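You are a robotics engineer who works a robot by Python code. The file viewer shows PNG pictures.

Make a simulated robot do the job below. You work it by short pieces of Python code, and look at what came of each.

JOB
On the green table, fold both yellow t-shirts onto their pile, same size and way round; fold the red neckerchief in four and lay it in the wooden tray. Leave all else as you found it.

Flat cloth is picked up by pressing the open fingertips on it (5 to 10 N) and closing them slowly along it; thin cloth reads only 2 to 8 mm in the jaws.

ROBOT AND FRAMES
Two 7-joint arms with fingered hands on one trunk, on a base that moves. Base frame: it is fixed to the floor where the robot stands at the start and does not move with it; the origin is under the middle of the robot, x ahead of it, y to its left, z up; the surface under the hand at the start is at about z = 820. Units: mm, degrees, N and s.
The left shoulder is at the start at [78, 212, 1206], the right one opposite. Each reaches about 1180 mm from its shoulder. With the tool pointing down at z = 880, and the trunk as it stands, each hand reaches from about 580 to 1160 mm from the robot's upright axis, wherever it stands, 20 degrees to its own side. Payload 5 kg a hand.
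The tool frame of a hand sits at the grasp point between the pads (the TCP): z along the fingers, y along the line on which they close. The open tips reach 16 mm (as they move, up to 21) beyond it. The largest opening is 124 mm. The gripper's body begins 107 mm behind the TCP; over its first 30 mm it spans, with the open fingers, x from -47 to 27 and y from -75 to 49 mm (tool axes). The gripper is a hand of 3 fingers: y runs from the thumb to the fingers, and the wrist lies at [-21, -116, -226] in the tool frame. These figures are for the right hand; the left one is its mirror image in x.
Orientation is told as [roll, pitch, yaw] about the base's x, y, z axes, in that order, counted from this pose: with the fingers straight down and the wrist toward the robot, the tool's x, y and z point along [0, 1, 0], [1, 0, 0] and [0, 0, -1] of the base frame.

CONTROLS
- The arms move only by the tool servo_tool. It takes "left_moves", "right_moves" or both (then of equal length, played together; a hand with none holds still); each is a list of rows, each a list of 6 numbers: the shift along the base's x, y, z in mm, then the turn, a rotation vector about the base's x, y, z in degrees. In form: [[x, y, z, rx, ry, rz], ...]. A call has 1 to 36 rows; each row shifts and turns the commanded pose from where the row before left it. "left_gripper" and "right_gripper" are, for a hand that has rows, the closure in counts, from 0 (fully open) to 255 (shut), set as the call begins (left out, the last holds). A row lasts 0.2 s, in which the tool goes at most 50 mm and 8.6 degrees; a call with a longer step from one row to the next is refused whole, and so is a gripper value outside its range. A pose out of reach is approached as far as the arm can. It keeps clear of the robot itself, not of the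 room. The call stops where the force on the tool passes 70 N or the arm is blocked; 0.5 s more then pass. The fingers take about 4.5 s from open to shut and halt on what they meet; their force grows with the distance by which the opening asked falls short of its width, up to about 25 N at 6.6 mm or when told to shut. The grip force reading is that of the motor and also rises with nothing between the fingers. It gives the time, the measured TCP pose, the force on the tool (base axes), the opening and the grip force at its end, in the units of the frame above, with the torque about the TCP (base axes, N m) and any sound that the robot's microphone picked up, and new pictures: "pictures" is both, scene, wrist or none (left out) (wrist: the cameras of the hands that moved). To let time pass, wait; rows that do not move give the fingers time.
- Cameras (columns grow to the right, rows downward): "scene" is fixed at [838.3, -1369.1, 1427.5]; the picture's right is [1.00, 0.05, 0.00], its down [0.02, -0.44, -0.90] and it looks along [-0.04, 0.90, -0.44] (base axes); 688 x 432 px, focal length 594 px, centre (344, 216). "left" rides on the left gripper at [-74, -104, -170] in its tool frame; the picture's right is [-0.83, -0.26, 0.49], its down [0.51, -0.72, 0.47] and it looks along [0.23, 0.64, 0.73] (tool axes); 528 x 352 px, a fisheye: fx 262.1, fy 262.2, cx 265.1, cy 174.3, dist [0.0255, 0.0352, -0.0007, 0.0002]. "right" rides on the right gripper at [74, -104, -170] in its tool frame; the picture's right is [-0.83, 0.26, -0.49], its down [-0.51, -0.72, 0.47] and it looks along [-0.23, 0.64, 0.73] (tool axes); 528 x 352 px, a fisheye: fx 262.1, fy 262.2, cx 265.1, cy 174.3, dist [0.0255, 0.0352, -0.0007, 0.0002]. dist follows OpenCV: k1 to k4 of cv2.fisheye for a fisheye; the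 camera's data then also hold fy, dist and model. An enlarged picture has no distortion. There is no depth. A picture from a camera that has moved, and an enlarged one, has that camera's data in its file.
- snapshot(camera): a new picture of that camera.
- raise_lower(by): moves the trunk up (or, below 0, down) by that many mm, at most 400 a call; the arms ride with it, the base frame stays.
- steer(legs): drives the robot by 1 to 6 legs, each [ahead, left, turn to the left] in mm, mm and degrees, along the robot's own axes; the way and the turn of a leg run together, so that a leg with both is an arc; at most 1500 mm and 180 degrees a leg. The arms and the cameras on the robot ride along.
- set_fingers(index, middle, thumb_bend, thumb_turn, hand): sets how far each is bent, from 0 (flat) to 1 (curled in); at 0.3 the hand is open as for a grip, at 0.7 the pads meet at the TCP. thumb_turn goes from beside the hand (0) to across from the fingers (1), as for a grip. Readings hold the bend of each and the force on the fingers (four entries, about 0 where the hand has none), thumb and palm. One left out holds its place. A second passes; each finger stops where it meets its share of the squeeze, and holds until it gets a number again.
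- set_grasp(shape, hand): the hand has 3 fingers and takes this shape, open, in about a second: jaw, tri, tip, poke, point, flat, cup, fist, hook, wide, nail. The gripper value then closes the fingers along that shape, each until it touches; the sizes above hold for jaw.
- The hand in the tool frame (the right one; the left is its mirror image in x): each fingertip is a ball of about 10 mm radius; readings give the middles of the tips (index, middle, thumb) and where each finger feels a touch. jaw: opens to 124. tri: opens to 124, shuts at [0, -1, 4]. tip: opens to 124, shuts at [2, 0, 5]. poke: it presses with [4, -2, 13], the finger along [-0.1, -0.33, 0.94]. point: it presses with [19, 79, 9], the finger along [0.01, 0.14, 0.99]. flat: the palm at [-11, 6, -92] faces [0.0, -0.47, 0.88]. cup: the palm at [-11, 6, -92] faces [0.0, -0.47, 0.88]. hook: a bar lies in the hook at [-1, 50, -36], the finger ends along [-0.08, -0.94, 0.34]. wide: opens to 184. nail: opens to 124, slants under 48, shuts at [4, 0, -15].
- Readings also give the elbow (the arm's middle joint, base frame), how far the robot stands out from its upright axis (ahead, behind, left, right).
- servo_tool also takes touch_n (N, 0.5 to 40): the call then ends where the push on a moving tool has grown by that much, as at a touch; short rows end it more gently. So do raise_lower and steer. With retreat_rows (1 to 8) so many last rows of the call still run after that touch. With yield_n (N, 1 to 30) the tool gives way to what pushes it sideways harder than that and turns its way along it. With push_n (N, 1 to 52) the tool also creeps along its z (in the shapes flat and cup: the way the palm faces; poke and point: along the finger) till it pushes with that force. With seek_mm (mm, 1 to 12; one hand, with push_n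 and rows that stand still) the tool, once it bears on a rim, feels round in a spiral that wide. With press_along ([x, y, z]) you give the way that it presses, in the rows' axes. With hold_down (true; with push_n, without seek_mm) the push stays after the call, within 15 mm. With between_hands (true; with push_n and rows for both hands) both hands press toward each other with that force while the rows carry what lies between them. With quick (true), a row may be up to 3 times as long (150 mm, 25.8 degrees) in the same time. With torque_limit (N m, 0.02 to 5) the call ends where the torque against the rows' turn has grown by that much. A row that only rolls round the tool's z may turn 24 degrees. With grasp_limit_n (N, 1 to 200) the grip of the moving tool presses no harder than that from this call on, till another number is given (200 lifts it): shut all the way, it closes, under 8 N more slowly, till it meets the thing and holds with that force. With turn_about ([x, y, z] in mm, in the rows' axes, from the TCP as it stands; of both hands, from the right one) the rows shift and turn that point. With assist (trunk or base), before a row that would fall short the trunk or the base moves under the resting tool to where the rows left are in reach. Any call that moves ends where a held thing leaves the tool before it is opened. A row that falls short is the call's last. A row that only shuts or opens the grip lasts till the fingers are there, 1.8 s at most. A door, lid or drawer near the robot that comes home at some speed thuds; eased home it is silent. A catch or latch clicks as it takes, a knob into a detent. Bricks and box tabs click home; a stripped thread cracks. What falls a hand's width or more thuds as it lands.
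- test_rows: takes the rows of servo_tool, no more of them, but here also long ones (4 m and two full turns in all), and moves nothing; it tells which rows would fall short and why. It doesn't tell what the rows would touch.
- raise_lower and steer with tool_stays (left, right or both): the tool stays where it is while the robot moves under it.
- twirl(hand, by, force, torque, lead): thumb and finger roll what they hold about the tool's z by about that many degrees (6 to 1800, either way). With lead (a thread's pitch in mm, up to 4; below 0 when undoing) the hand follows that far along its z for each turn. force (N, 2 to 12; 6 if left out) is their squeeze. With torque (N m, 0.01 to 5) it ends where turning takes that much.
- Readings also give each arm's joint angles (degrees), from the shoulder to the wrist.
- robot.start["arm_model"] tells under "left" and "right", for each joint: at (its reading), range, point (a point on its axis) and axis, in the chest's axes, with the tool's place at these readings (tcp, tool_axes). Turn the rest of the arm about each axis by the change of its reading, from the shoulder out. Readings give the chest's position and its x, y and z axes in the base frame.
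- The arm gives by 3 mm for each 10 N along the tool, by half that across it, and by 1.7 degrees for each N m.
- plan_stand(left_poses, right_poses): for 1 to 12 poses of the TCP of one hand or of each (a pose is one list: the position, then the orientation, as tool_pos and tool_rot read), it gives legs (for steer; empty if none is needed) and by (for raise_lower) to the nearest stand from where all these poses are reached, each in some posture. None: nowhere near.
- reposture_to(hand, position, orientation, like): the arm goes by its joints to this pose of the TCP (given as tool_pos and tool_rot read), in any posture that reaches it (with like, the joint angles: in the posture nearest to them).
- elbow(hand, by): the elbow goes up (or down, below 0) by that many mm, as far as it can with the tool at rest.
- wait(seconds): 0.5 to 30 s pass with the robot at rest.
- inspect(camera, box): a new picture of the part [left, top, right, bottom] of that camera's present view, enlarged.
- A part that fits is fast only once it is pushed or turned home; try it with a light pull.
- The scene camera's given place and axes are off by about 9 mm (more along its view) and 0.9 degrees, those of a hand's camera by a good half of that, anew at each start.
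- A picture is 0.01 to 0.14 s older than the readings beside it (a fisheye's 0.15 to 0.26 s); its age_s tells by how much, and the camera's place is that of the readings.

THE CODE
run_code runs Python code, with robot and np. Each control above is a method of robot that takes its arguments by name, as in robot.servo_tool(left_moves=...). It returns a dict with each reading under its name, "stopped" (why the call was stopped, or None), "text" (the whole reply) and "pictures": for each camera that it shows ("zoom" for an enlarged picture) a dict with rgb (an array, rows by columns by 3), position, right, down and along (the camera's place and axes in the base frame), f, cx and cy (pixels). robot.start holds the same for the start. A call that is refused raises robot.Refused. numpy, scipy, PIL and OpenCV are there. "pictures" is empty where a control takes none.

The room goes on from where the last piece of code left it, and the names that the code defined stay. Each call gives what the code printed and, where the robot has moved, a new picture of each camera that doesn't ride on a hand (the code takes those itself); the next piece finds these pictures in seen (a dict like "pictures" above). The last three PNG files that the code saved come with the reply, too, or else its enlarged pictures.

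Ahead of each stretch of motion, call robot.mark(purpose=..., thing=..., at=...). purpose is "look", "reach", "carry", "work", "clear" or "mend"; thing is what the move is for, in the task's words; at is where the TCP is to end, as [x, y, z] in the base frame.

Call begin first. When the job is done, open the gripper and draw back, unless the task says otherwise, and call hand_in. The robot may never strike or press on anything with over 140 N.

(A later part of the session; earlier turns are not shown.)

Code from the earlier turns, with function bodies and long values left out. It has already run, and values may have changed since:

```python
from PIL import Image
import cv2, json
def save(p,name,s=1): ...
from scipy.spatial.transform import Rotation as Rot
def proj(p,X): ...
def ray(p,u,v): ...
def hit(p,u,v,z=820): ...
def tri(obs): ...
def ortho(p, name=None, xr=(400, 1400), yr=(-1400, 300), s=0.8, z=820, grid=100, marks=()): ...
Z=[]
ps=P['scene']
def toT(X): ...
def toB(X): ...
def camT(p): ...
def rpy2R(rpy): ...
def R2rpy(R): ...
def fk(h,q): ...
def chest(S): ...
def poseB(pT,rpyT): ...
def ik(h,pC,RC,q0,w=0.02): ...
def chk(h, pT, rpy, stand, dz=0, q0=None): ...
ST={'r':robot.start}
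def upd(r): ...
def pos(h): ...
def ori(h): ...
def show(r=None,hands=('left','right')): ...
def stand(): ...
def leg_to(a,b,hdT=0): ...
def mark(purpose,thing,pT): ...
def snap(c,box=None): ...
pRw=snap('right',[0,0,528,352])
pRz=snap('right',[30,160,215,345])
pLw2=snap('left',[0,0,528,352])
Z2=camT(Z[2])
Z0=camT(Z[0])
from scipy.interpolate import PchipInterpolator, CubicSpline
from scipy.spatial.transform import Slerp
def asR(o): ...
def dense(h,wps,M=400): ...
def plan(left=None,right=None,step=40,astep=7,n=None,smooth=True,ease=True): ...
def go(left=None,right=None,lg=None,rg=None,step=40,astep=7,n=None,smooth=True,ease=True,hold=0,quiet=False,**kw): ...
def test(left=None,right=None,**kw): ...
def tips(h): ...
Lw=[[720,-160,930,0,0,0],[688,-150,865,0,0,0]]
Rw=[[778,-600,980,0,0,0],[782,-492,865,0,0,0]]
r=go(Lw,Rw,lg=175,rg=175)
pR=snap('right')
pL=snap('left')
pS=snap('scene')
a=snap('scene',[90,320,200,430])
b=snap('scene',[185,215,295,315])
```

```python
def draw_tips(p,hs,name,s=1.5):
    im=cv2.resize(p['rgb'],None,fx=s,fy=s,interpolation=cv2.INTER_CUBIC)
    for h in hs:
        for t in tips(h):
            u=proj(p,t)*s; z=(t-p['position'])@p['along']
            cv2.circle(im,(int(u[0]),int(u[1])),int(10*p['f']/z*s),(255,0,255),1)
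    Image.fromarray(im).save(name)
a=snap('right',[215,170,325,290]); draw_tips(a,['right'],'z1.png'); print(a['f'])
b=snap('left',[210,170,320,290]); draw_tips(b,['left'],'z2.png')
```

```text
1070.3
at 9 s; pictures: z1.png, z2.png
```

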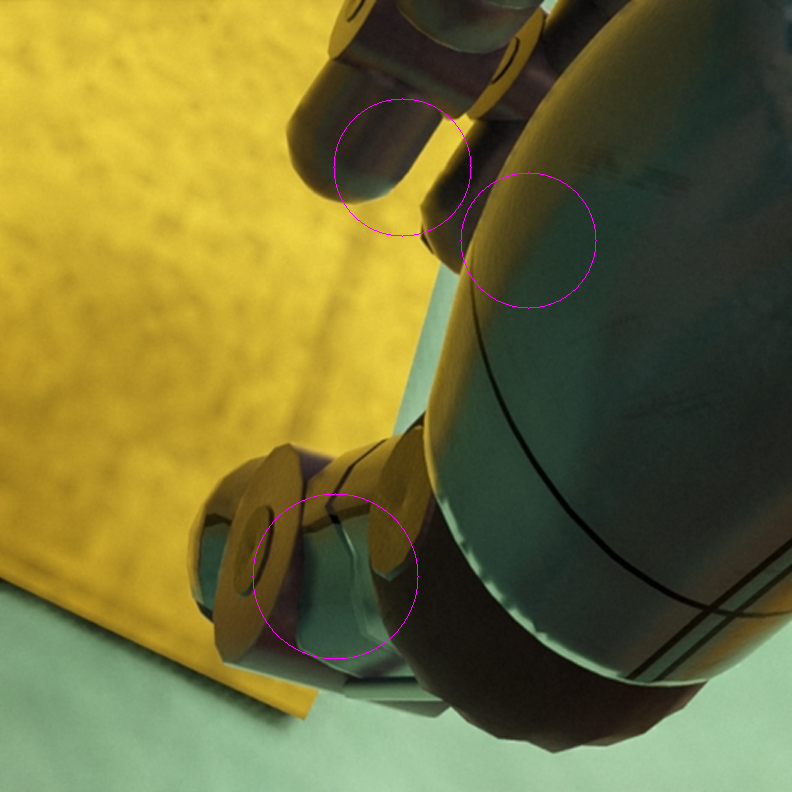

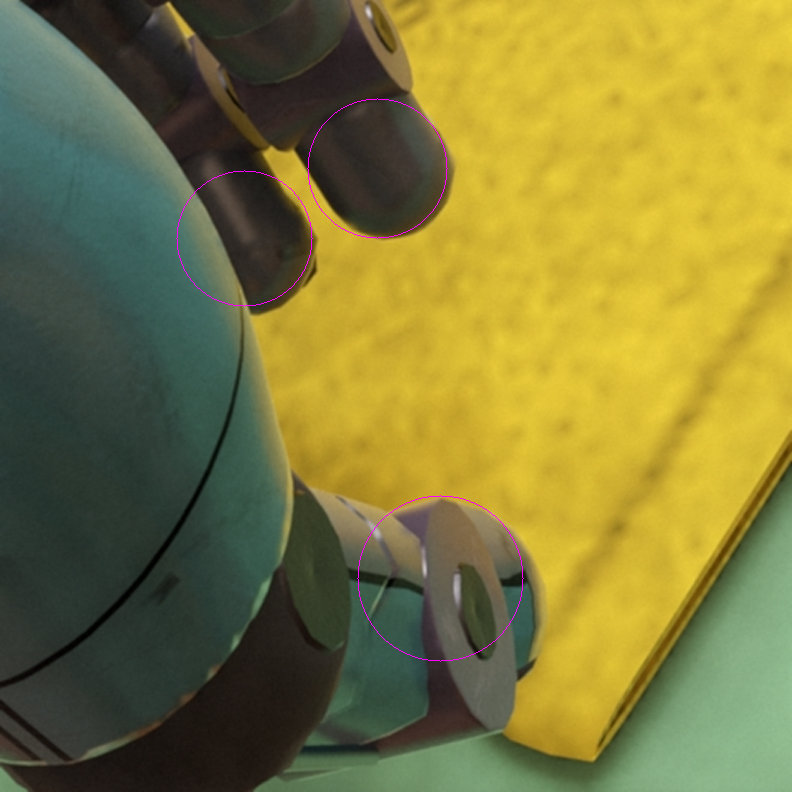

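```python
CORR={'right':(7.2,4.6),'left':(-1.2,-0.8),'scene':(7,0)}
def snap(c,box=None):
    if box is None: p=robot.snapshot(camera=c)['pictures'][c]
    else: p=robot.inspect(camera=c,box=[int(v) for v in box])['pictures']['zoom']
    p=camT(p); p['position']=p['position']+CORR[c][0]*p['right']+CORR[c][1]*p['down']; p['cam']=c
    return p
def still(hs,n,lg=None,rg=None,quiet=False,**kw):
    a={h+'_moves':[[0]*6]*n for h in hs}
    if lg is not None: a['left_gripper']=int(lg)
    if rg is not None: a['right_gripper']=int(rg)
    r=upd(robot.servo_tool(**a,**kw))
    if not quiet or r['stopped']: show(hands=hs)
    return r
B=['left','right']
mark('reach','flat yellow t-shirt: near sleeve and hem corner',[684,-151,835])
go([[684,-151,843,0,0,0]],[[778,-497,843,0,0,0]],step=15)
r=still(B,5,push_n=7); print(r['text'])
```

```text
t 9.6 stopped: None
  left [ 684.7 -150.6  842.1] [ 0.1 -0.3 -0.3] F [-0.1 -0.3  0. ] w 39.1 gf 0.2 ff [0.1, 0.1, 0.0, 0.0, 0.0, 0.0] q [ 21.  22. -14. 135.   7. -92.  25.] el [232.  53. 842.]
  right [ 778.5 -497.7  842.2] [ 0.1 -0.1 -0.3] F [-0.1 -0.4 -0.1] w 38.9 gf 0.0 ff [0.1, 0.0, 0.0, 0.0, 0.0, 0.0] q [ 46.  42. -40. 123.  20. -83.  51.] el [ 380. -845.  963.]
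t 11.0 stopped: None
  left [ 684.2 -150.8  834.4] [ 0.  -0.4 -0.2] F [0.5 0.  7.3] w 39.4 gf 0.1 ff [0.1, 0.1, 0.1, 0.0, 0.0, 0.0] q [ 20.  22. -14. 134.   7. -90.  25.] el [227.  53. 842.]
  right [ 778.4 -497.3  832.3] [ 0.2 -0.5 -0.4] F [ 0.6 -0.7  8.8] w 38.9 gf 0.1 ff [0.0, 0.1, 0.0, 0.1, 4.1, 0.0] q [ 45.  42. -40. 122.  19. -82.  51.] el [ 376. -843.  960.]
time: 11.0
left_tool_pos: [577.9, -396.1, 834.4]
left_tool_rot: [0.0, -0.4, -22.2]
left_contact_force: [0.5, -0.2, 7.3]
left_mean force: [-0.03, -0.17, 2.71]
left_moment: [-0.02, -0.02, 0.01]
left_grip_width: 39.4
left_grip_force: 0.1
left_shape: jaw
left_bend: [0.57, 0.57, 0.57, 1.0]
left_finger forces: [0.1, 0.1, 0.1, 0.0, 0.0, 0.0]
left_fingertips: [[-7.4, 30.0, 5.5], [14.7, 29.5, 5.0], [0.4, -30.4, 3.2]]
left_joint angles: [20.0, 21.6, -14.1, 133.9, 7.0, -90.2, 24.6]
left_elbow: [230.0, -35.8, 842.0]
right_tool_pos: [535.4, -752.7, 832.3]
right_tool_rot: [0.2, -0.5, -22.4]
right_contact_force: [0.3, -0.9, 8.8]
right_mean force: [0.32, -0.3, 2.19]
right_moment: [0.04, 0.01, 0.02]
right_grip_width: 38.9
right_grip_force: 0.1
right_shape: jaw
right_bend: [0.57, 0.58, 0.58, 1.0]
right_finger forces: [0.0, 0.1, 0.0, 0.1, 4.1, 0.0]
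right_fingertips: [[7.0, 29.4, 5.0], [-15.1, 29.2, 4.5], [0.0, -29.9, 3.5]]
right_touch: [-, -, [4.6, -35.4, 15.7]]
right_joint angles: [44.8, 42.2, -40.2, 121.9, 19.4, -81.8, 50.6]
right_elbow: [33.1, -922.9, 960.1]
left joints allow a turn about the tool's z of: [250.0, -100.0]
right joints allow a turn about the tool's z of: [50.0, -240.0]
trunk travel left (down, up): [-480.0, 84.0]
robot x, y, heading: [20.4, -362.2, -22.2]
stands out: [710.0, 260.0, 460.0, 610.0]
chest position: [52.9, -374.4, 1298.5]
chest axes: [[0.8582, -0.3476, -0.3777], [0.3754, 0.9269, 0.0], [0.3501, -0.1418, 0.9259]]
at 11 s; pictures: scene
```

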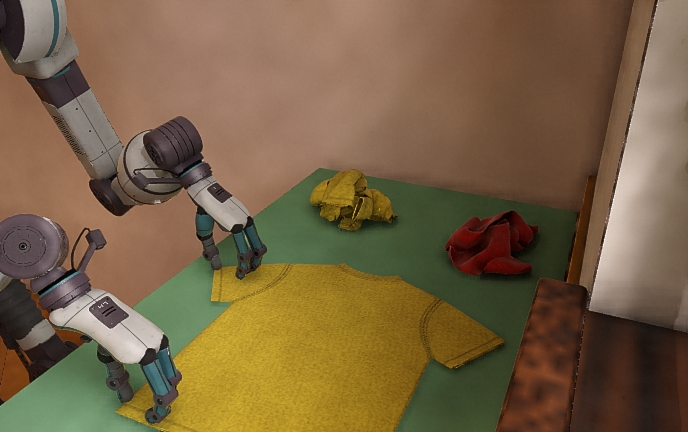

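```python
def rel(h_d,n,lg=None,rg=None,hold=0,quiet=False,**kw):
    a={h+'_moves':[list(map(float,toB(np.array(d[:3],float)/n)))+(list(map(float,toB(np.array(d[3:6],float)/n))) if len(d)>3 else [0,0,0])]*n+[[0]*6]*hold for h,d in h_d.items()}
    if lg is not None: a['left_gripper']=int(lg)
    if rg is not None: a['right_gripper']=int(rg)
    r=upd(robot.servo_tool(**a,**kw))
    if not quiet or r['stopped']: show(hands=list(h_d))
    return r
mark('work','flat yellow t-shirt: pinch near side',[700,-151,834])
r=rel({'left':[16,0,0],'right':[16,0,0]},7,lg=255,rg=255,hold=3,push_n=7)
print(r['left_fingertips'],r['right_fingertips'])
a=snap('scene',[90,330,200,430]); save(a,'z1.png')
b=snap('scene',[185,225,295,315]); save(b,'z2.png')
c=snap('left',[210,170,350,310]); save(c,'z3.png')
```

```text
t 13.6 stopped: None
  left [ 699.5 -151.1  834.3] [ 0.  -0.3 -0.2] F [-0.7  0.1  5.5] w 0.0 gf 25.1 ff [0.0, 0.2, 0.0, 0.0, 0.0, 0.1] q [ 22.  21. -14. 132.   7. -90.  24.] el [241.  49. 841.]
  right [ 793.2 -497.1  832.4] [ 0.2 -0.2 -0.3] F [-1.1  1.3  5.6] w 0.0 gf 24.8 ff [0.0, 0.1, 0.0, 0.1, 2.5, 0.1] q [ 46.  41. -40. 120.  20. -82.  50.] el [ 386. -837.  959.]
[[-10.5, 4.6, 5.0], [16.1, 0.9, 3.2], [1.4, -11.5, 4.1]] [[9.2, -0.4, 3.7], [-16.1, 3.9, 3.5], [-1.8, -11.3, 3.8]]
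at 14 s; pictures: scene, z1.png, z2.png, z3.png
```

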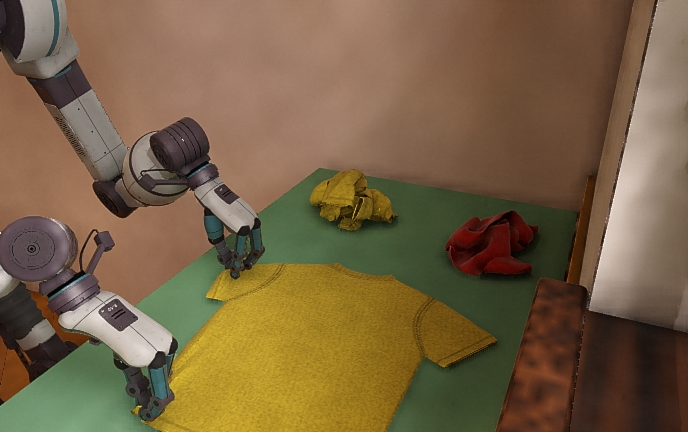

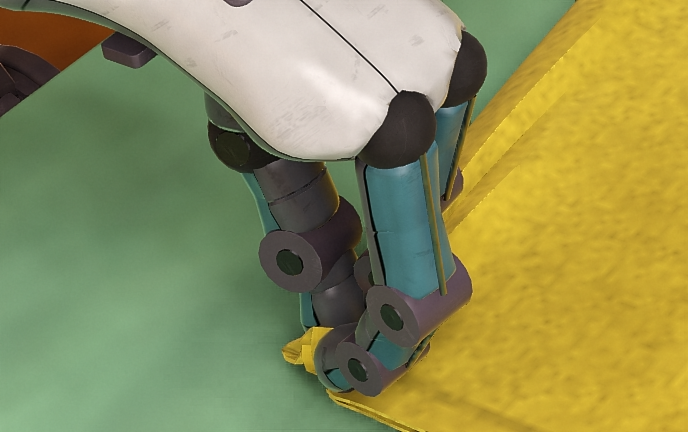

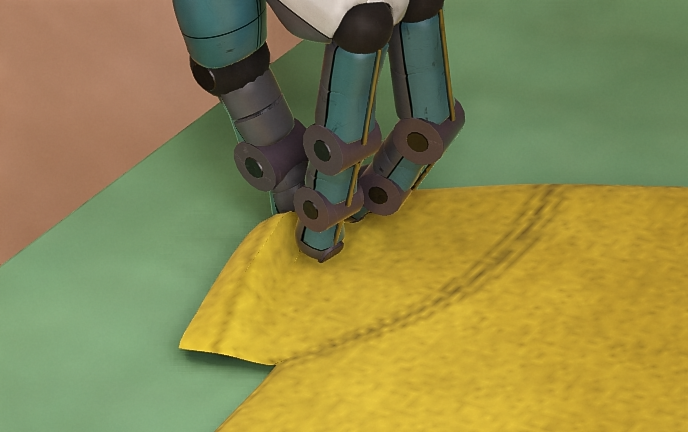

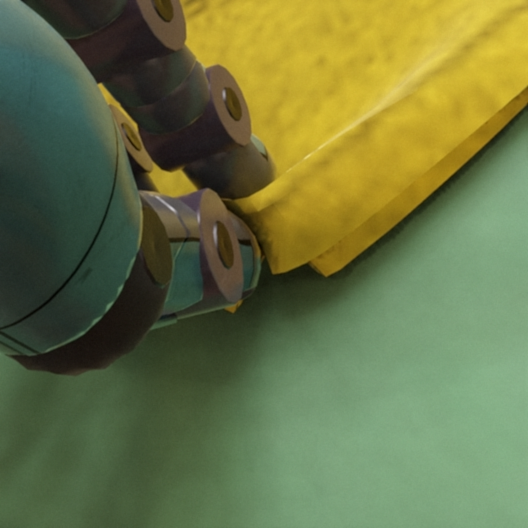

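```python
pS=snap('scene'); ortho(pS,'o1.png',xr=(600,1250),yr=(-600,50),s=1.5,z=822,grid=50)
pL=snap('left',[300,0,528,352]); ortho(pL,'o2.png',xr=(600,1250),yr=(-600,50),s=1.5,z=822,grid=50)
pR=snap('right',[0,0,330,352]); ortho(pR,'o3.png',xr=(600,1250),yr=(-600,50),s=1.5,z=822,grid=50)
```

```text
at 14 s; pictures: o1.png, o2.png, o3.png
```

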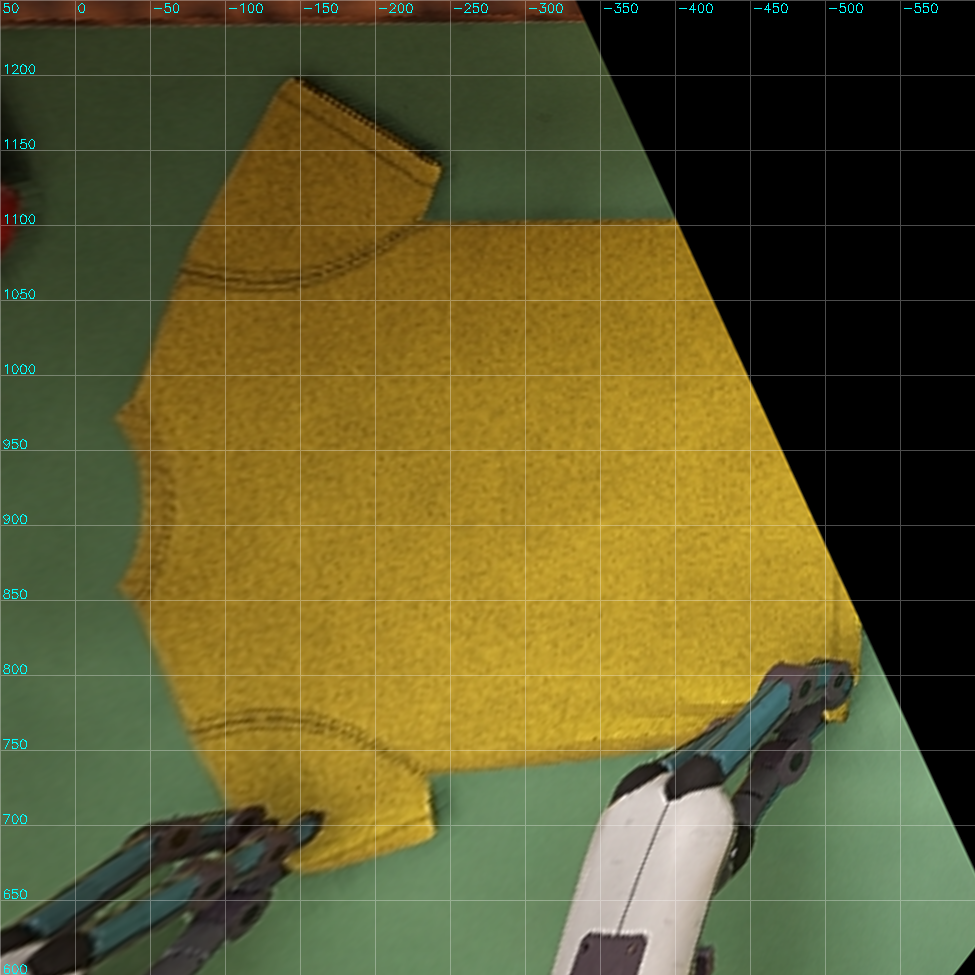

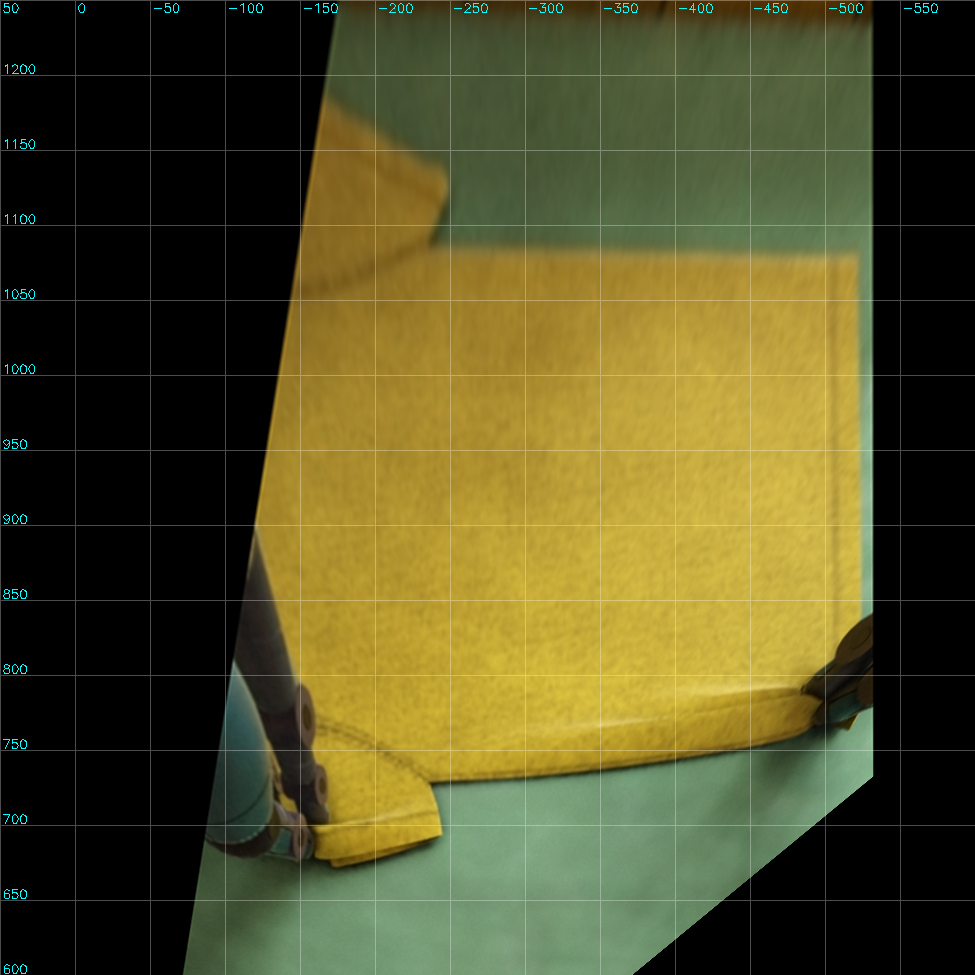

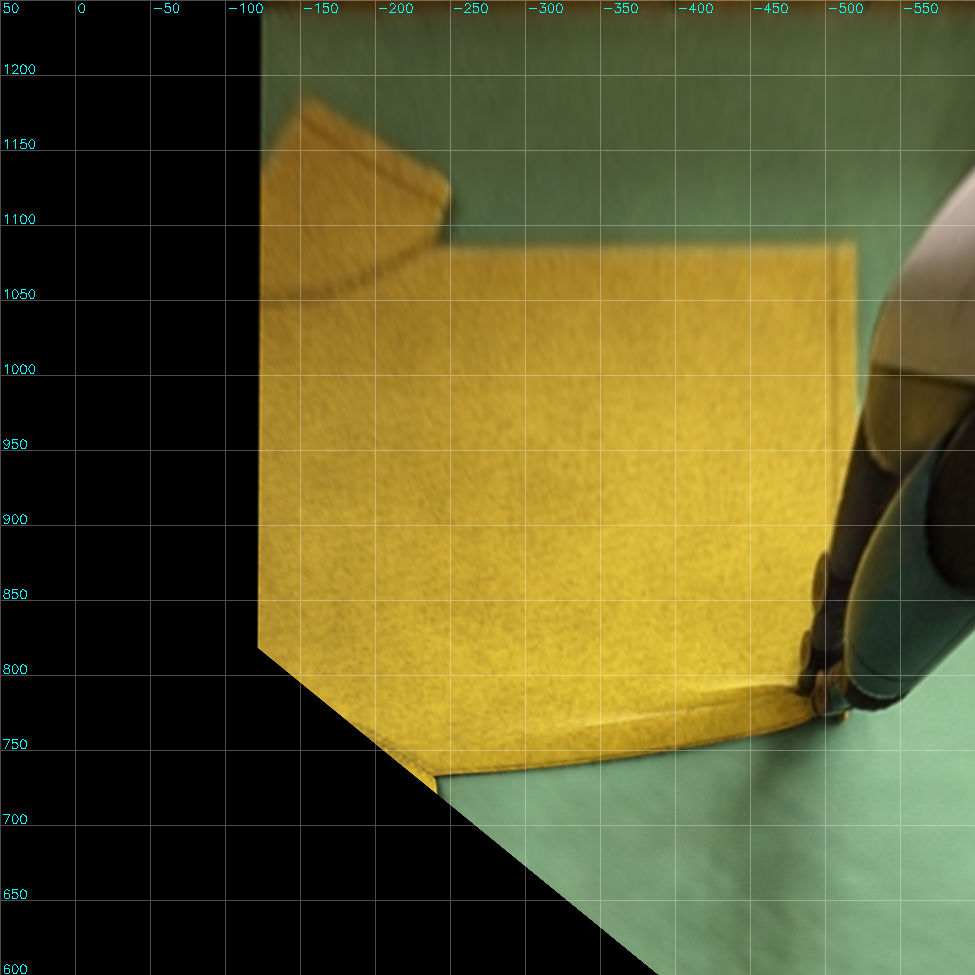

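```python
ZT=819
mark('work','flat yellow t-shirt: fold near side',[935,-151,850])
r=go([[725,-151,880,0,0,0],[775,-151,920,0,0,0],[825,-151,930,0,0,0]],[[798,-497,850,0,0,0],[810,-497,863,0,0,0],[825,-497,868,0,0,0]],step=22)
a=snap('scene',[90,200,330,430]); save(a,'z1.png',1.5)
pR=snap('right',[0,0,330,352]); save(pR,'z2.png',1.5)
pL=snap('left',[220,0,528,352]); save(pL,'z3.png',1.5)
```

```text
t 15.9 stopped: None
  left [ 825.9 -151.   927.1] [0.1 0.2 0.1] F [0.1 0.  0.1] w 0.0 gf 24.7 ff [0.0, 0.0, 0.0, 0.0, 0.0, 0.0] q [  43.   18.  -14.  120.   12. -100.   21.] el [402.  21. 873.]
  right [ 826.  -497.7  865.8] [-0.1  0.3  0.2] F [-0.2  0.1 -0.1] w 0.0 gf 24.7 ff [0.1, 0.0, 0.1, 0.0, 0.1, 0.0] q [ 51.  40. -39. 117.  24. -84.  46.] el [ 417. -826.  968.]
at 16 s; pictures: scene, z1.png, z2.png, z3.png
```

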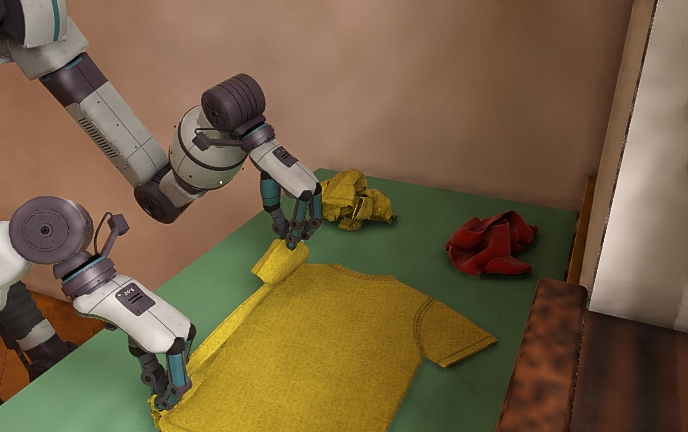

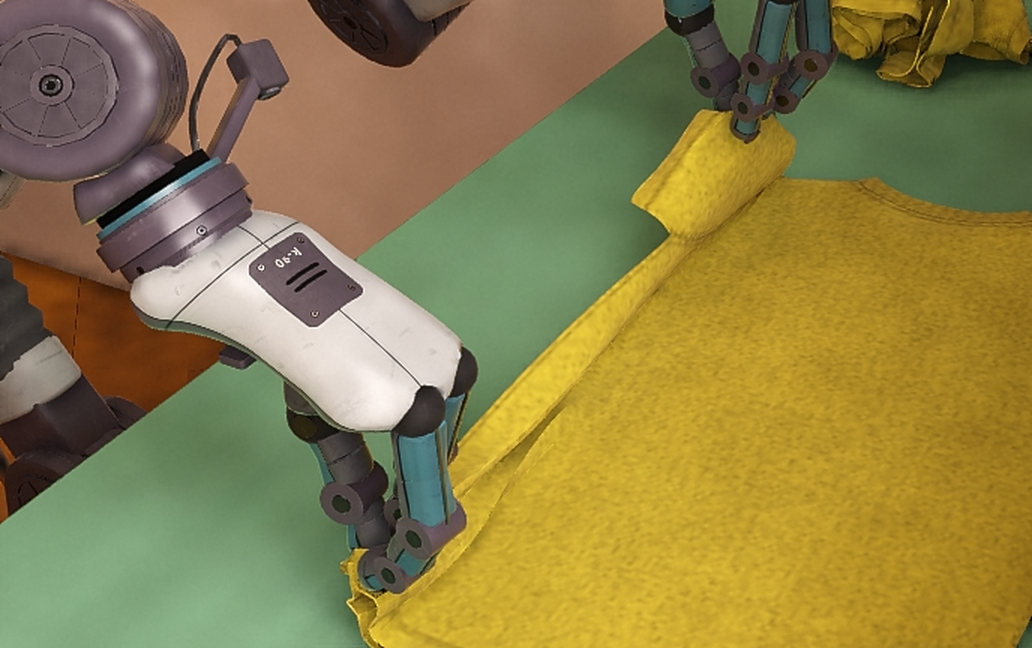

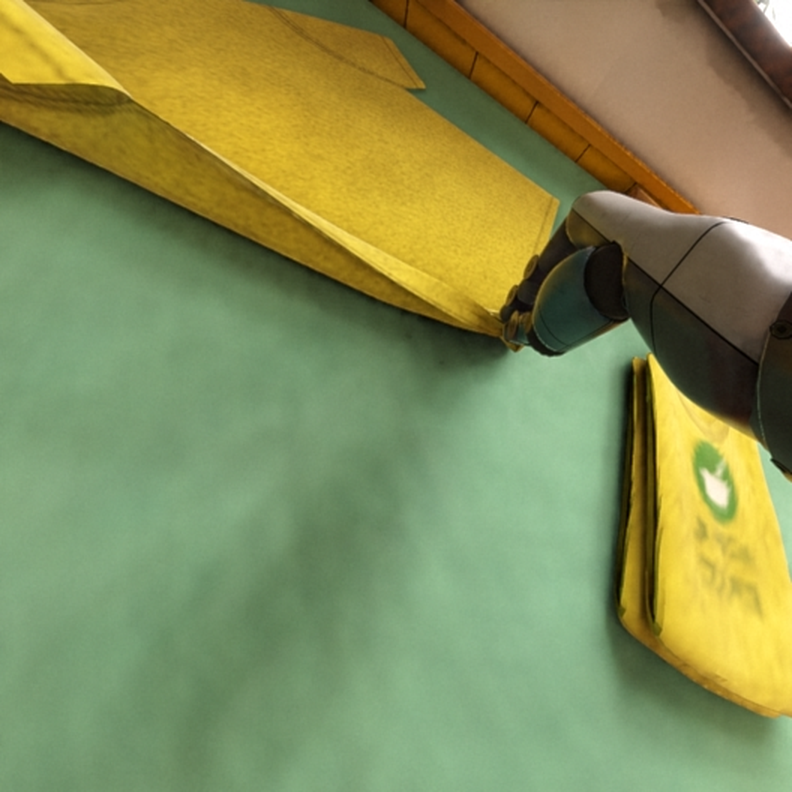

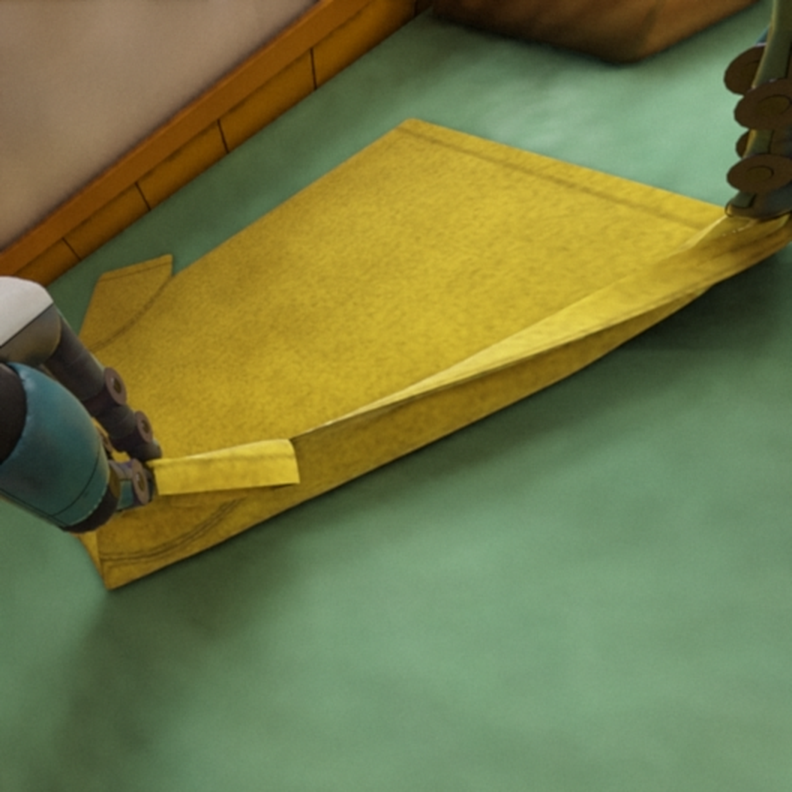

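```python
r=go([[875,-151,905,0,0,0],[910,-151,872,0,0,0],[925,-151,850,0,0,0]],[[838,-497,864,0,0,0],[848,-497,856,0,0,0],[853,-497,848,0,0,0]],step=20)
def look3(xr=(650,1250),yr=(-600,50),z=824,s=1.5):
    global pS,pL,pR
    pS=snap('scene'); ortho(pS,'o1.png',xr=xr,yr=yr,s=s,z=z,grid=50)
    pL=snap('left',[220,0,528,352]); ortho(pL,'o2.png',xr=xr,yr=yr,s=s,z=z,grid=50)
    pR=snap('right',[0,0,330,352]); ortho(pR,'o3.png',xr=xr,yr=yr,s=s,z=z,grid=50)
look3()
a=snap('scene',[90,200,360,430]); save(a,'o1.png',1.5)
```

```text
t 18.3 stopped: None
  left [ 924.4 -151.3  849.9] [-0.1 -0.1 -0. ] F [-0.4 -0.5  0.2] w 0.0 gf 25.2 ff [0.0, 0.0, 0.1, 0.1, 0.0, 0.0] q [ 47.  15. -16. 102.  11. -85.  18.] el [432.   2. 882.]
  right [ 852.9 -496.8  847.9] [ 0.1 -0.2  0.2] F [0.  0.2 0.3] w 0.0 gf 25.1 ff [0.0, 0.0, 0.1, 0.1, 0.0, 0.0] q [ 52.  38. -40. 113.  23. -81.  45.] el [ 425. -815.  963.]
at 18 s; pictures: scene, o2.png, o3.png, o1.png
```

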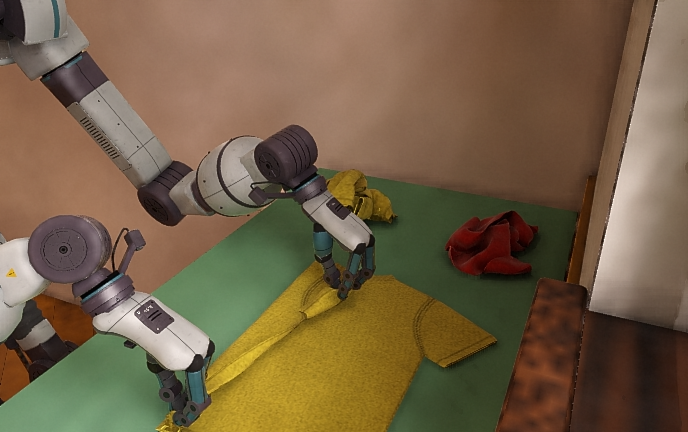

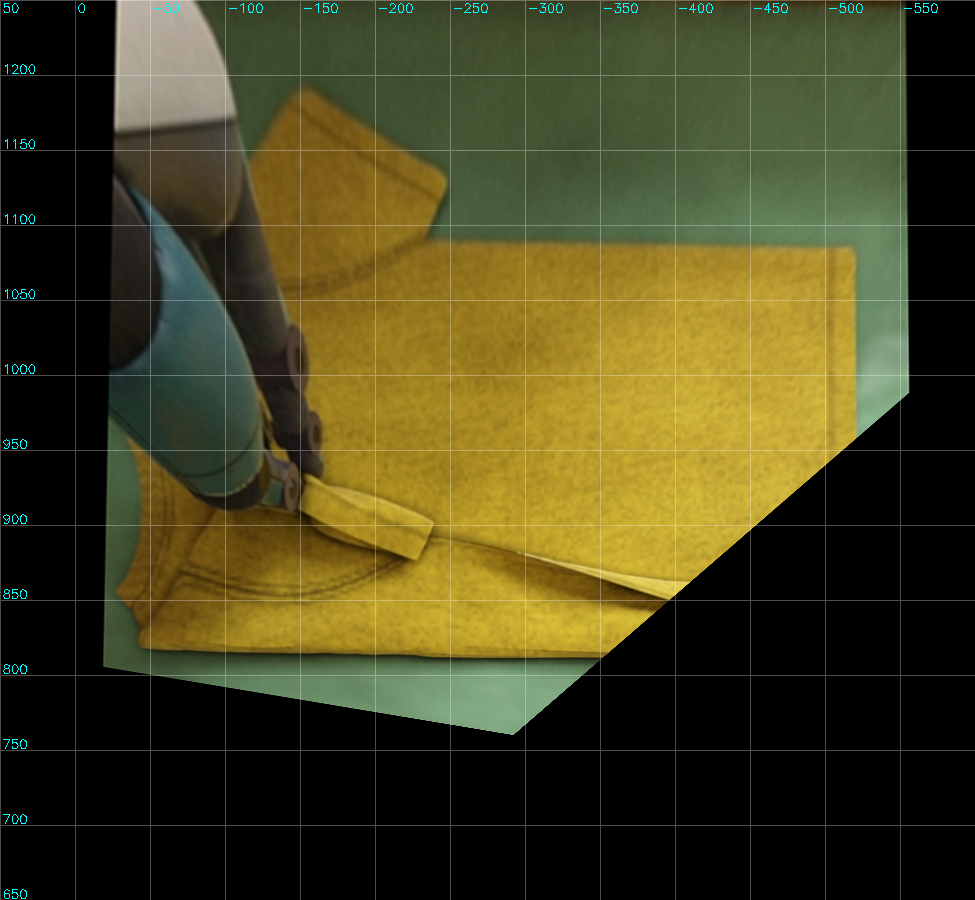

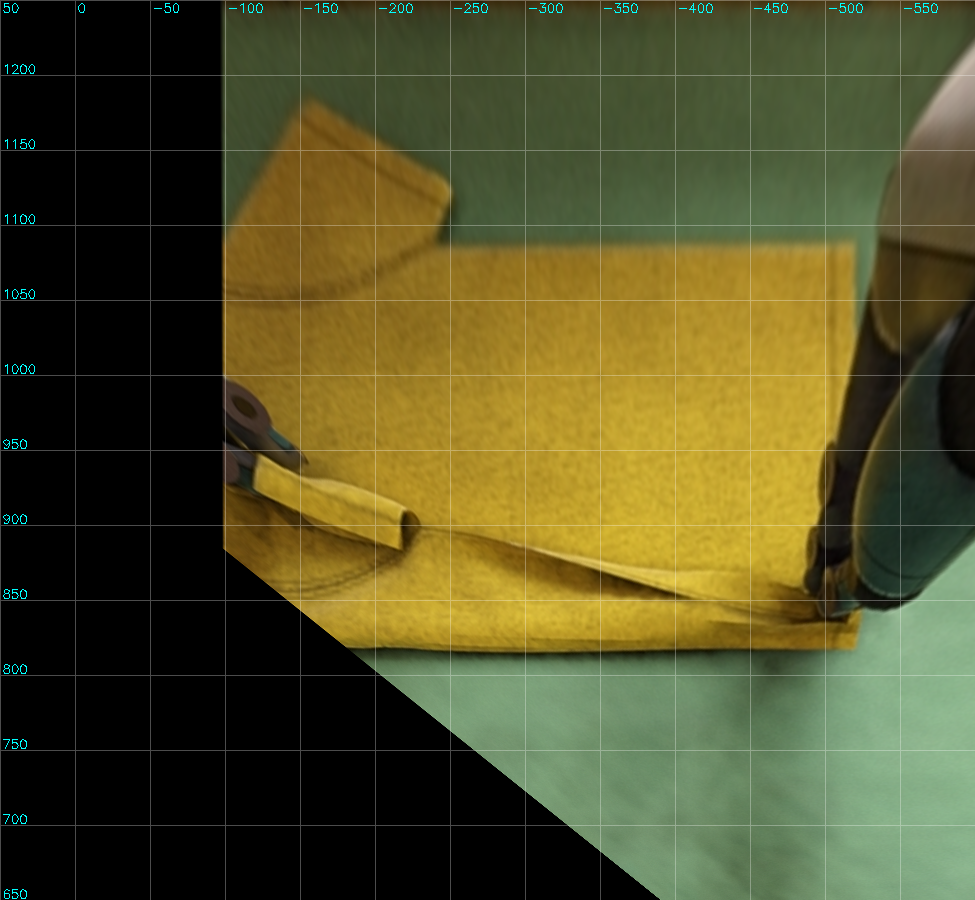

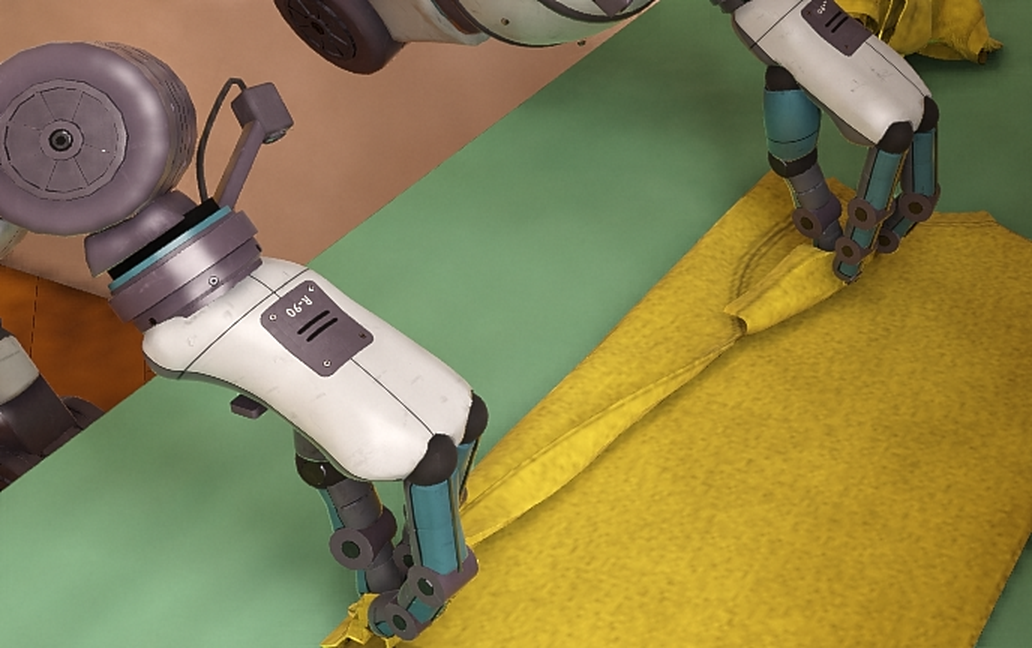

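```python
mark('clear','flat yellow t-shirt: near flap',[1010,-151,880])
r=go([[945,-151,849,0,0,0],[975,-151,850,0,0,0],[1010,-151,880,0,0,0]],[[872,-497,847,0,0,0],[902,-497,848,0,0,0],[940,-497,880,0,0,0]],step=7,lg=175,rg=175)
look3()
a=snap('scene',[130,200,400,430]); save(a,'o1.png',1.5)
```

```text
t 22.2 stopped: None
  left [1010.3 -150.8  880.1] [ 0.  -0.2 -0. ] F [-0.3 -0.  -0.2] w 38.2 gf 0.2 ff [0.0, 0.1, 0.1, 0.1, 0.0, 0.0] q [ 57.  13. -16.  89.  12. -83.  16.] el [504. -18. 925.]
  right [ 940.5 -497.5  879.3] [ 0.1 -0.1 -0.3] F [ 0.1  0.1 -0.2] w 38.3 gf 0.1 ff [0.0, 0.1, 0.0, 0.0, 0.1, 0.0] q [ 61.  33. -40. 101.  26. -80.  40.] el [ 488. -780.  983.]
at 22 s; pictures: scene, o2.png, o3.png, o1.png
```

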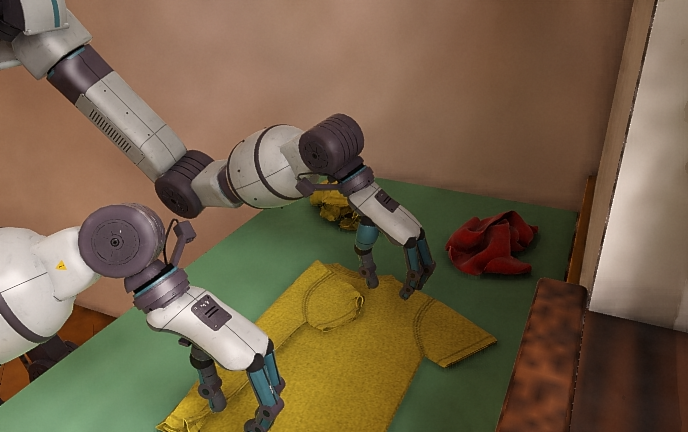

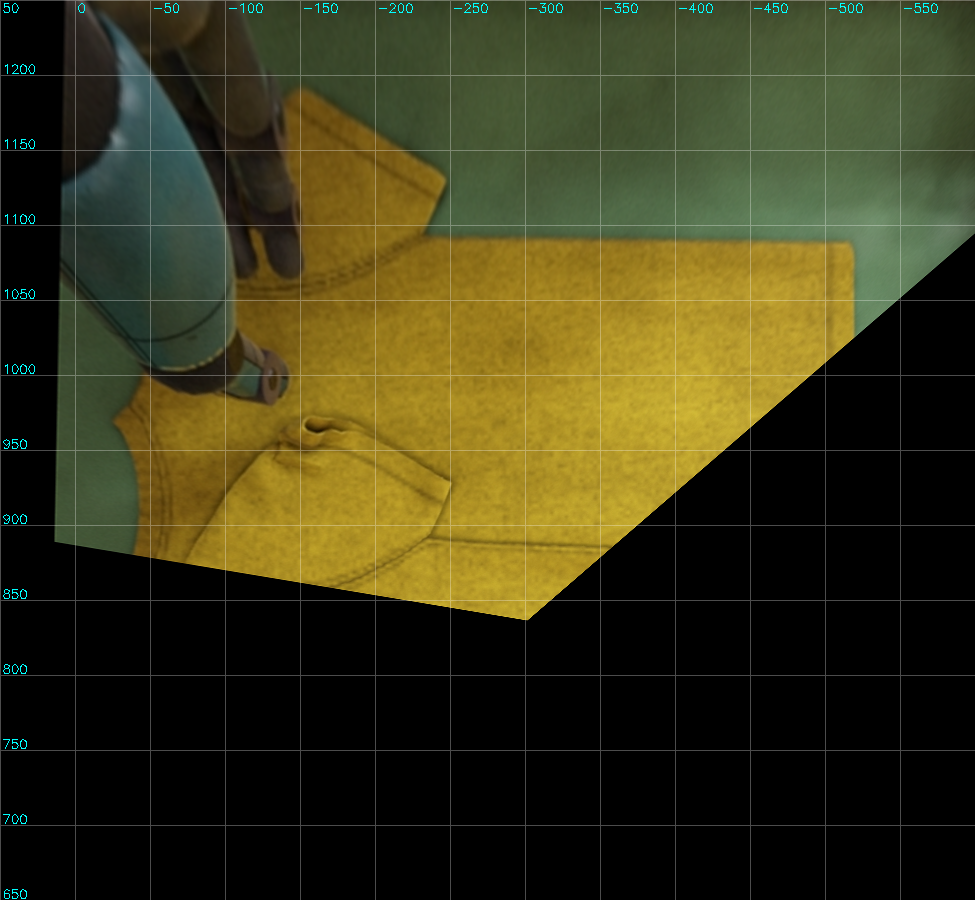

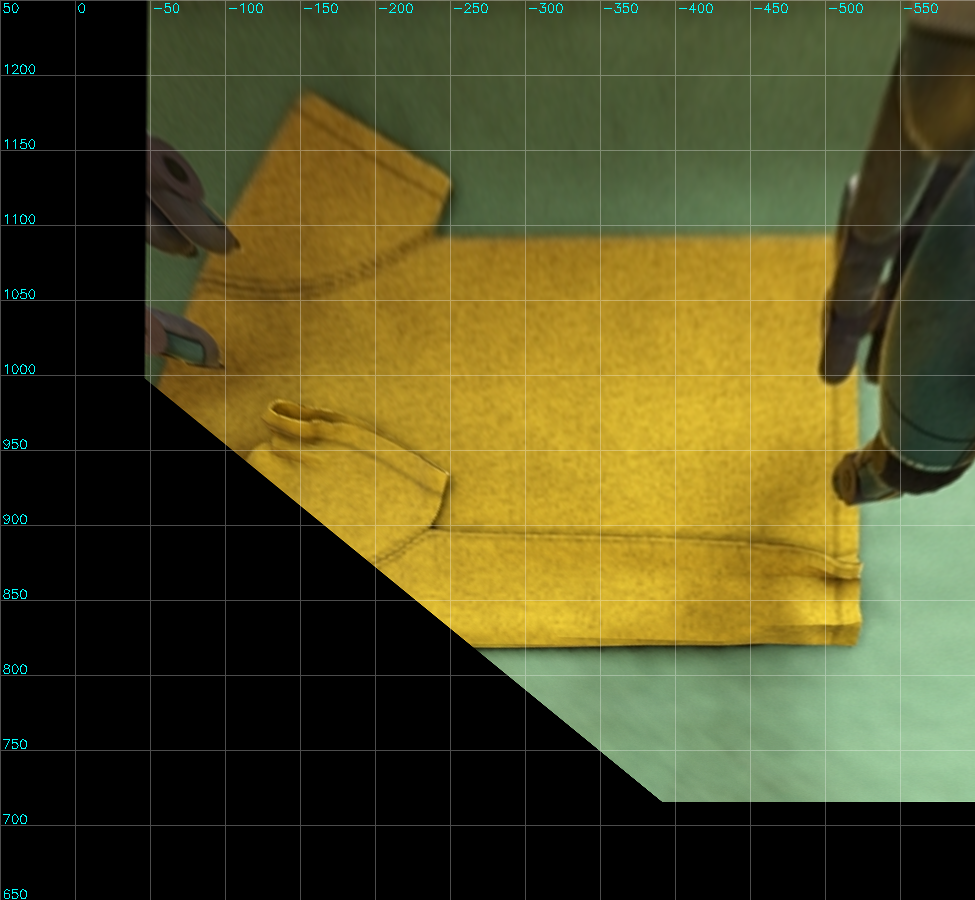

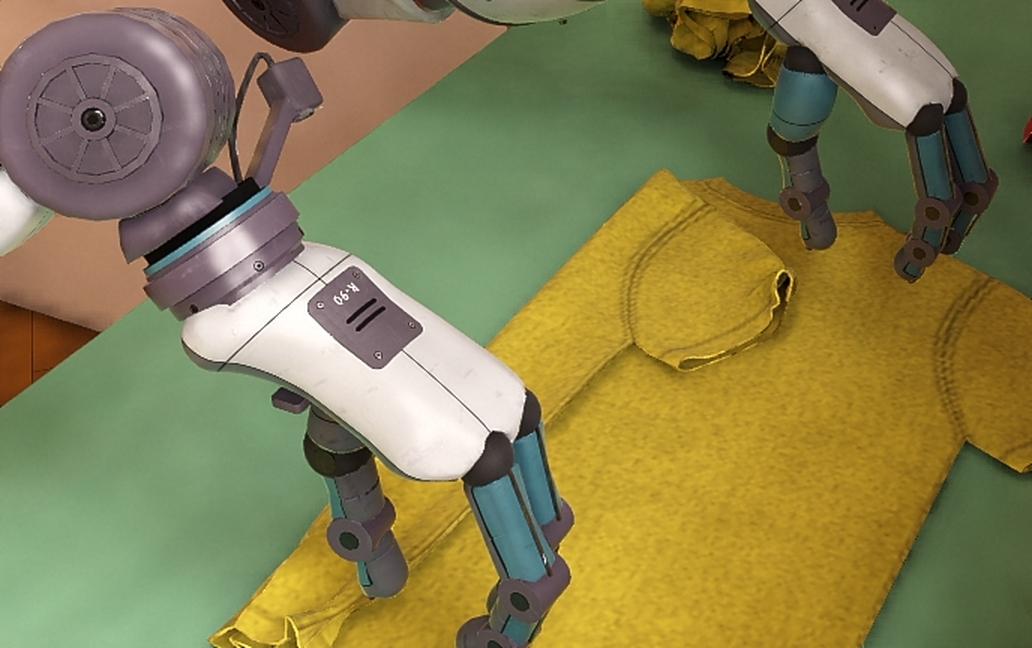

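```python
Lw=[[1120,-157,868,0,0,0],[1148,-158,843,0,0,0]]; Rw=[[1040,-497,866,0,0,0],[1063,-497,843,0,0,0]]
test(Lw,Rw)
mark('reach','flat yellow t-shirt: far sleeve and hem corner',Lw[-1][:3])
go(Lw,Rw,step=25)
pL=snap('left'); pR=snap('right')
ortho(pL,'o1.png',xr=(950,1250),yr=(-350,-50),s=2.5,z=820,grid=50,marks=tips('left'))
ortho(pR,'o2.png',xr=(900,1200),yr=(-600,-300),s=2.5,z=820,grid=50,marks=tips('right'))
```

```text
every row is in reach
left fingertips at the last pose, as now bent (base frame): [[1030.0, -595.0, 838.0], [1038.0, -572.0, 838.0], [978.0, -565.0, 839.0]]
right fingertips at the last pose, as now bent (base frame): [[830.0, -861.0, 838.0], [820.0, -884.0, 838.0], [772.0, -847.0, 839.0]]
t 24.0 stopped: None
  left [1147.9 -158.1  844. ] [-0.   0.1  0. ] F [-0.1 -0.   0.3] w 38.2 gf 0.2 ff [0.1, 0.1, 0.1, 0.1, 0.1, 0.0] q [ 74.  10. -26.  54.  17. -64.  16.] el [ 602.  -45. 1023.]
  right [1062.2 -496.7  842.6] [0.  0.3 0.2] F [-0.2  0.   0.2] w 38.3 gf 0.1 ff [0.0, 0.0, 0.1, 0.0, 0.0, 0.1] q [ 70.  24. -42.  76.  27. -69.  31.] el [ 555. -715. 1008.]
at 24 s; pictures: scene, o1.png, o2.png
```

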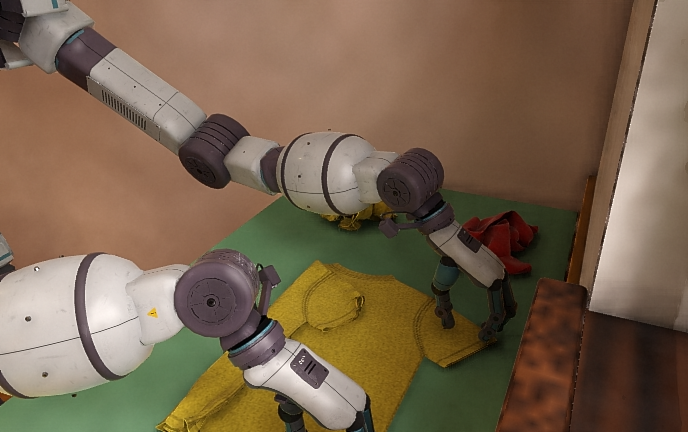

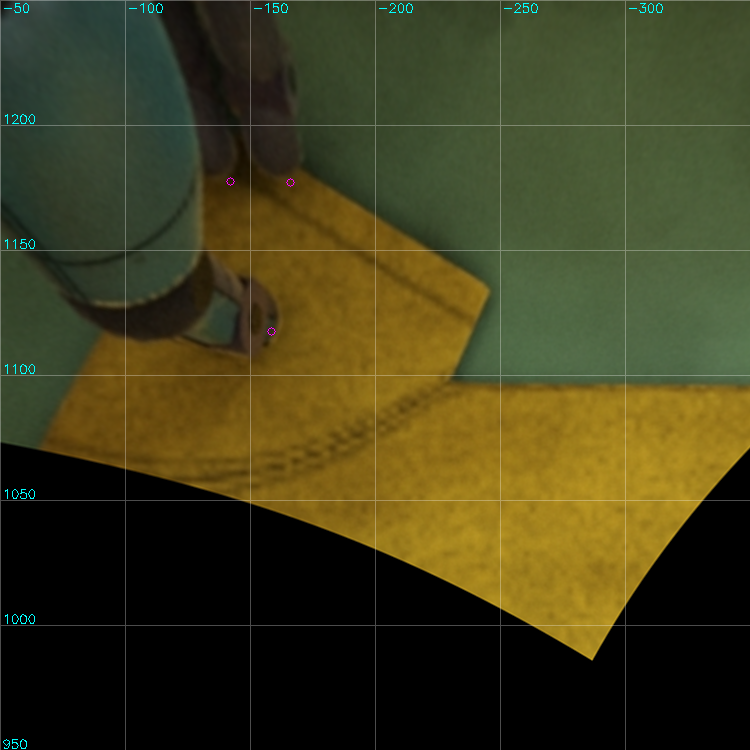

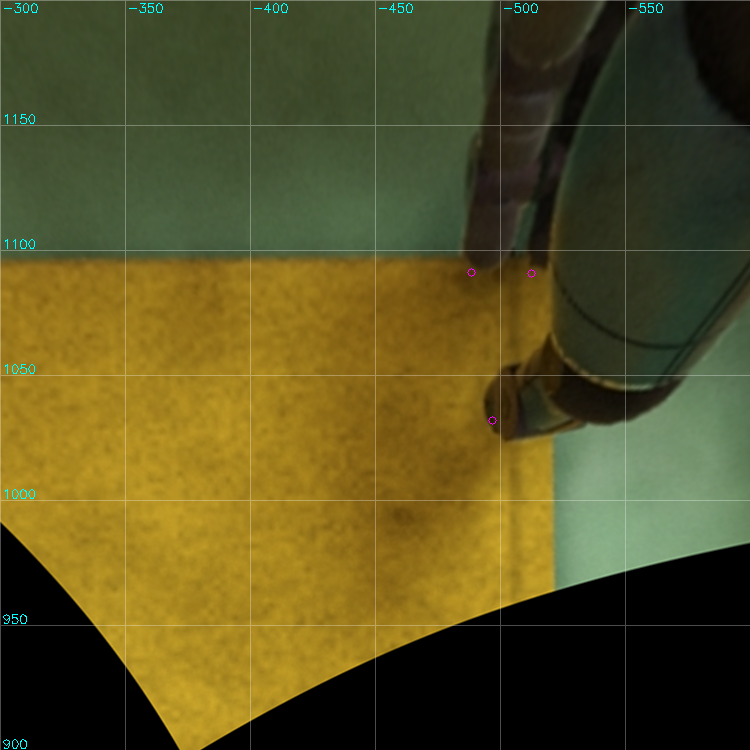

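```python
rel({'left':[1,0,0],'right':[5,0,0]},2,hold=3,push_n=7)
mark('work','flat yellow t-shirt: fold far side',[927,-158,853])
r=rel({'left':[-19,0,0],'right':[-19,0,0]},7,lg=255,rg=255,hold=3,push_n=7,grasp_limit_n=12)
print(r['left_fingertips'],r['right_fingertips'])
r=go([[1108,-158,875,0,0,0],[1060,-158,912,0,0,0],[1012,-158,922,0,0,0]],[[1042,-497,850,0,0,0],[1030,-497,862,0,0,0],[1016,-497,866,0,0,0]],step=22)
look3()
a=snap('scene',[200,200,500,430]); save(a,'o1.png',1.5)
```

```text
t 25.6 stopped: None
  left [1149.1 -157.7  833.5] [-0.1 -0.2  0. ] F [0.9 0.5 7.5] w 38.7 gf 0.0 ff [0.0, 0.0, 0.0, 0.0, 0.0, 0.0] q [ 74.  10. -26.  53.  17. -63.  15.] el [ 601.  -47. 1022.]
  right [1066.9 -496.7  831.5] [0.  0.3 0.2] F [ 0.5 -0.4  5. ] w 38.5 gf 0.0 ff [0.1, 0.0, 0.1, 0.0, 0.0, 0.1] q [ 70.  24. -42.  74.  27. -68.  31.] el [ 556. -709. 1007.]
t 28.1 stopped: None
  left [1130.5 -158.3  834.1] [-0.1 -0.2  0.1] F [ 2.1 -0.   8.5] w 0.0 gf 12.0 ff [0.1, 0.0, 0.1, 0.0, 0.0, 0.0] q [ 71.  11. -26.  58.  17. -65.  16.] el [ 587.  -37. 1005.]
  right [1047.9 -496.6  832.1] [0.1 0.1 0.2] F [0.2 0.6 7.5] w 0.0 gf 11.9 ff [0.0, 0.2, 0.1, 0.0, 0.0, 0.0] q [ 68.  25. -42.  78.  26. -69.  32.] el [ 544. -720.  998.]
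[[-9.3, 5.3, 5.0], [15.3, 1.7, 5.5], [-0.1, -13.5, 5.2]] [[8.7, 4.4, 6.2], [-15.4, 5.2, 5.2], [-0.8, -9.9, 3.3]]
t 31.2 stopped: None
  left [1011.2 -156.9  916.2] [0.2 0.6 0.1] F [-0.1 -0.1  0. ] w 0.0 gf 11.8 ff [0.0, 0.1, 0.0, 0.1, 0.0, 0.0] q [ 62.  18. -23.  90.  17. -86.  22.] el [527.  17. 956.]
  right [1016.5 -497.2  861.2] [-0.1  0.1 -0.1] F [ 0.2  0.4 -0.1] w 0.0 gf 11.9 ff [0.0, 0.0, 0.0, 0.1, 0.0, 0.0] q [ 66.  28. -41.  86.  26. -74.  34.] el [ 529. -741.  995.]
at 31 s; pictures: scene, o2.png, o3.png, o1.png
```

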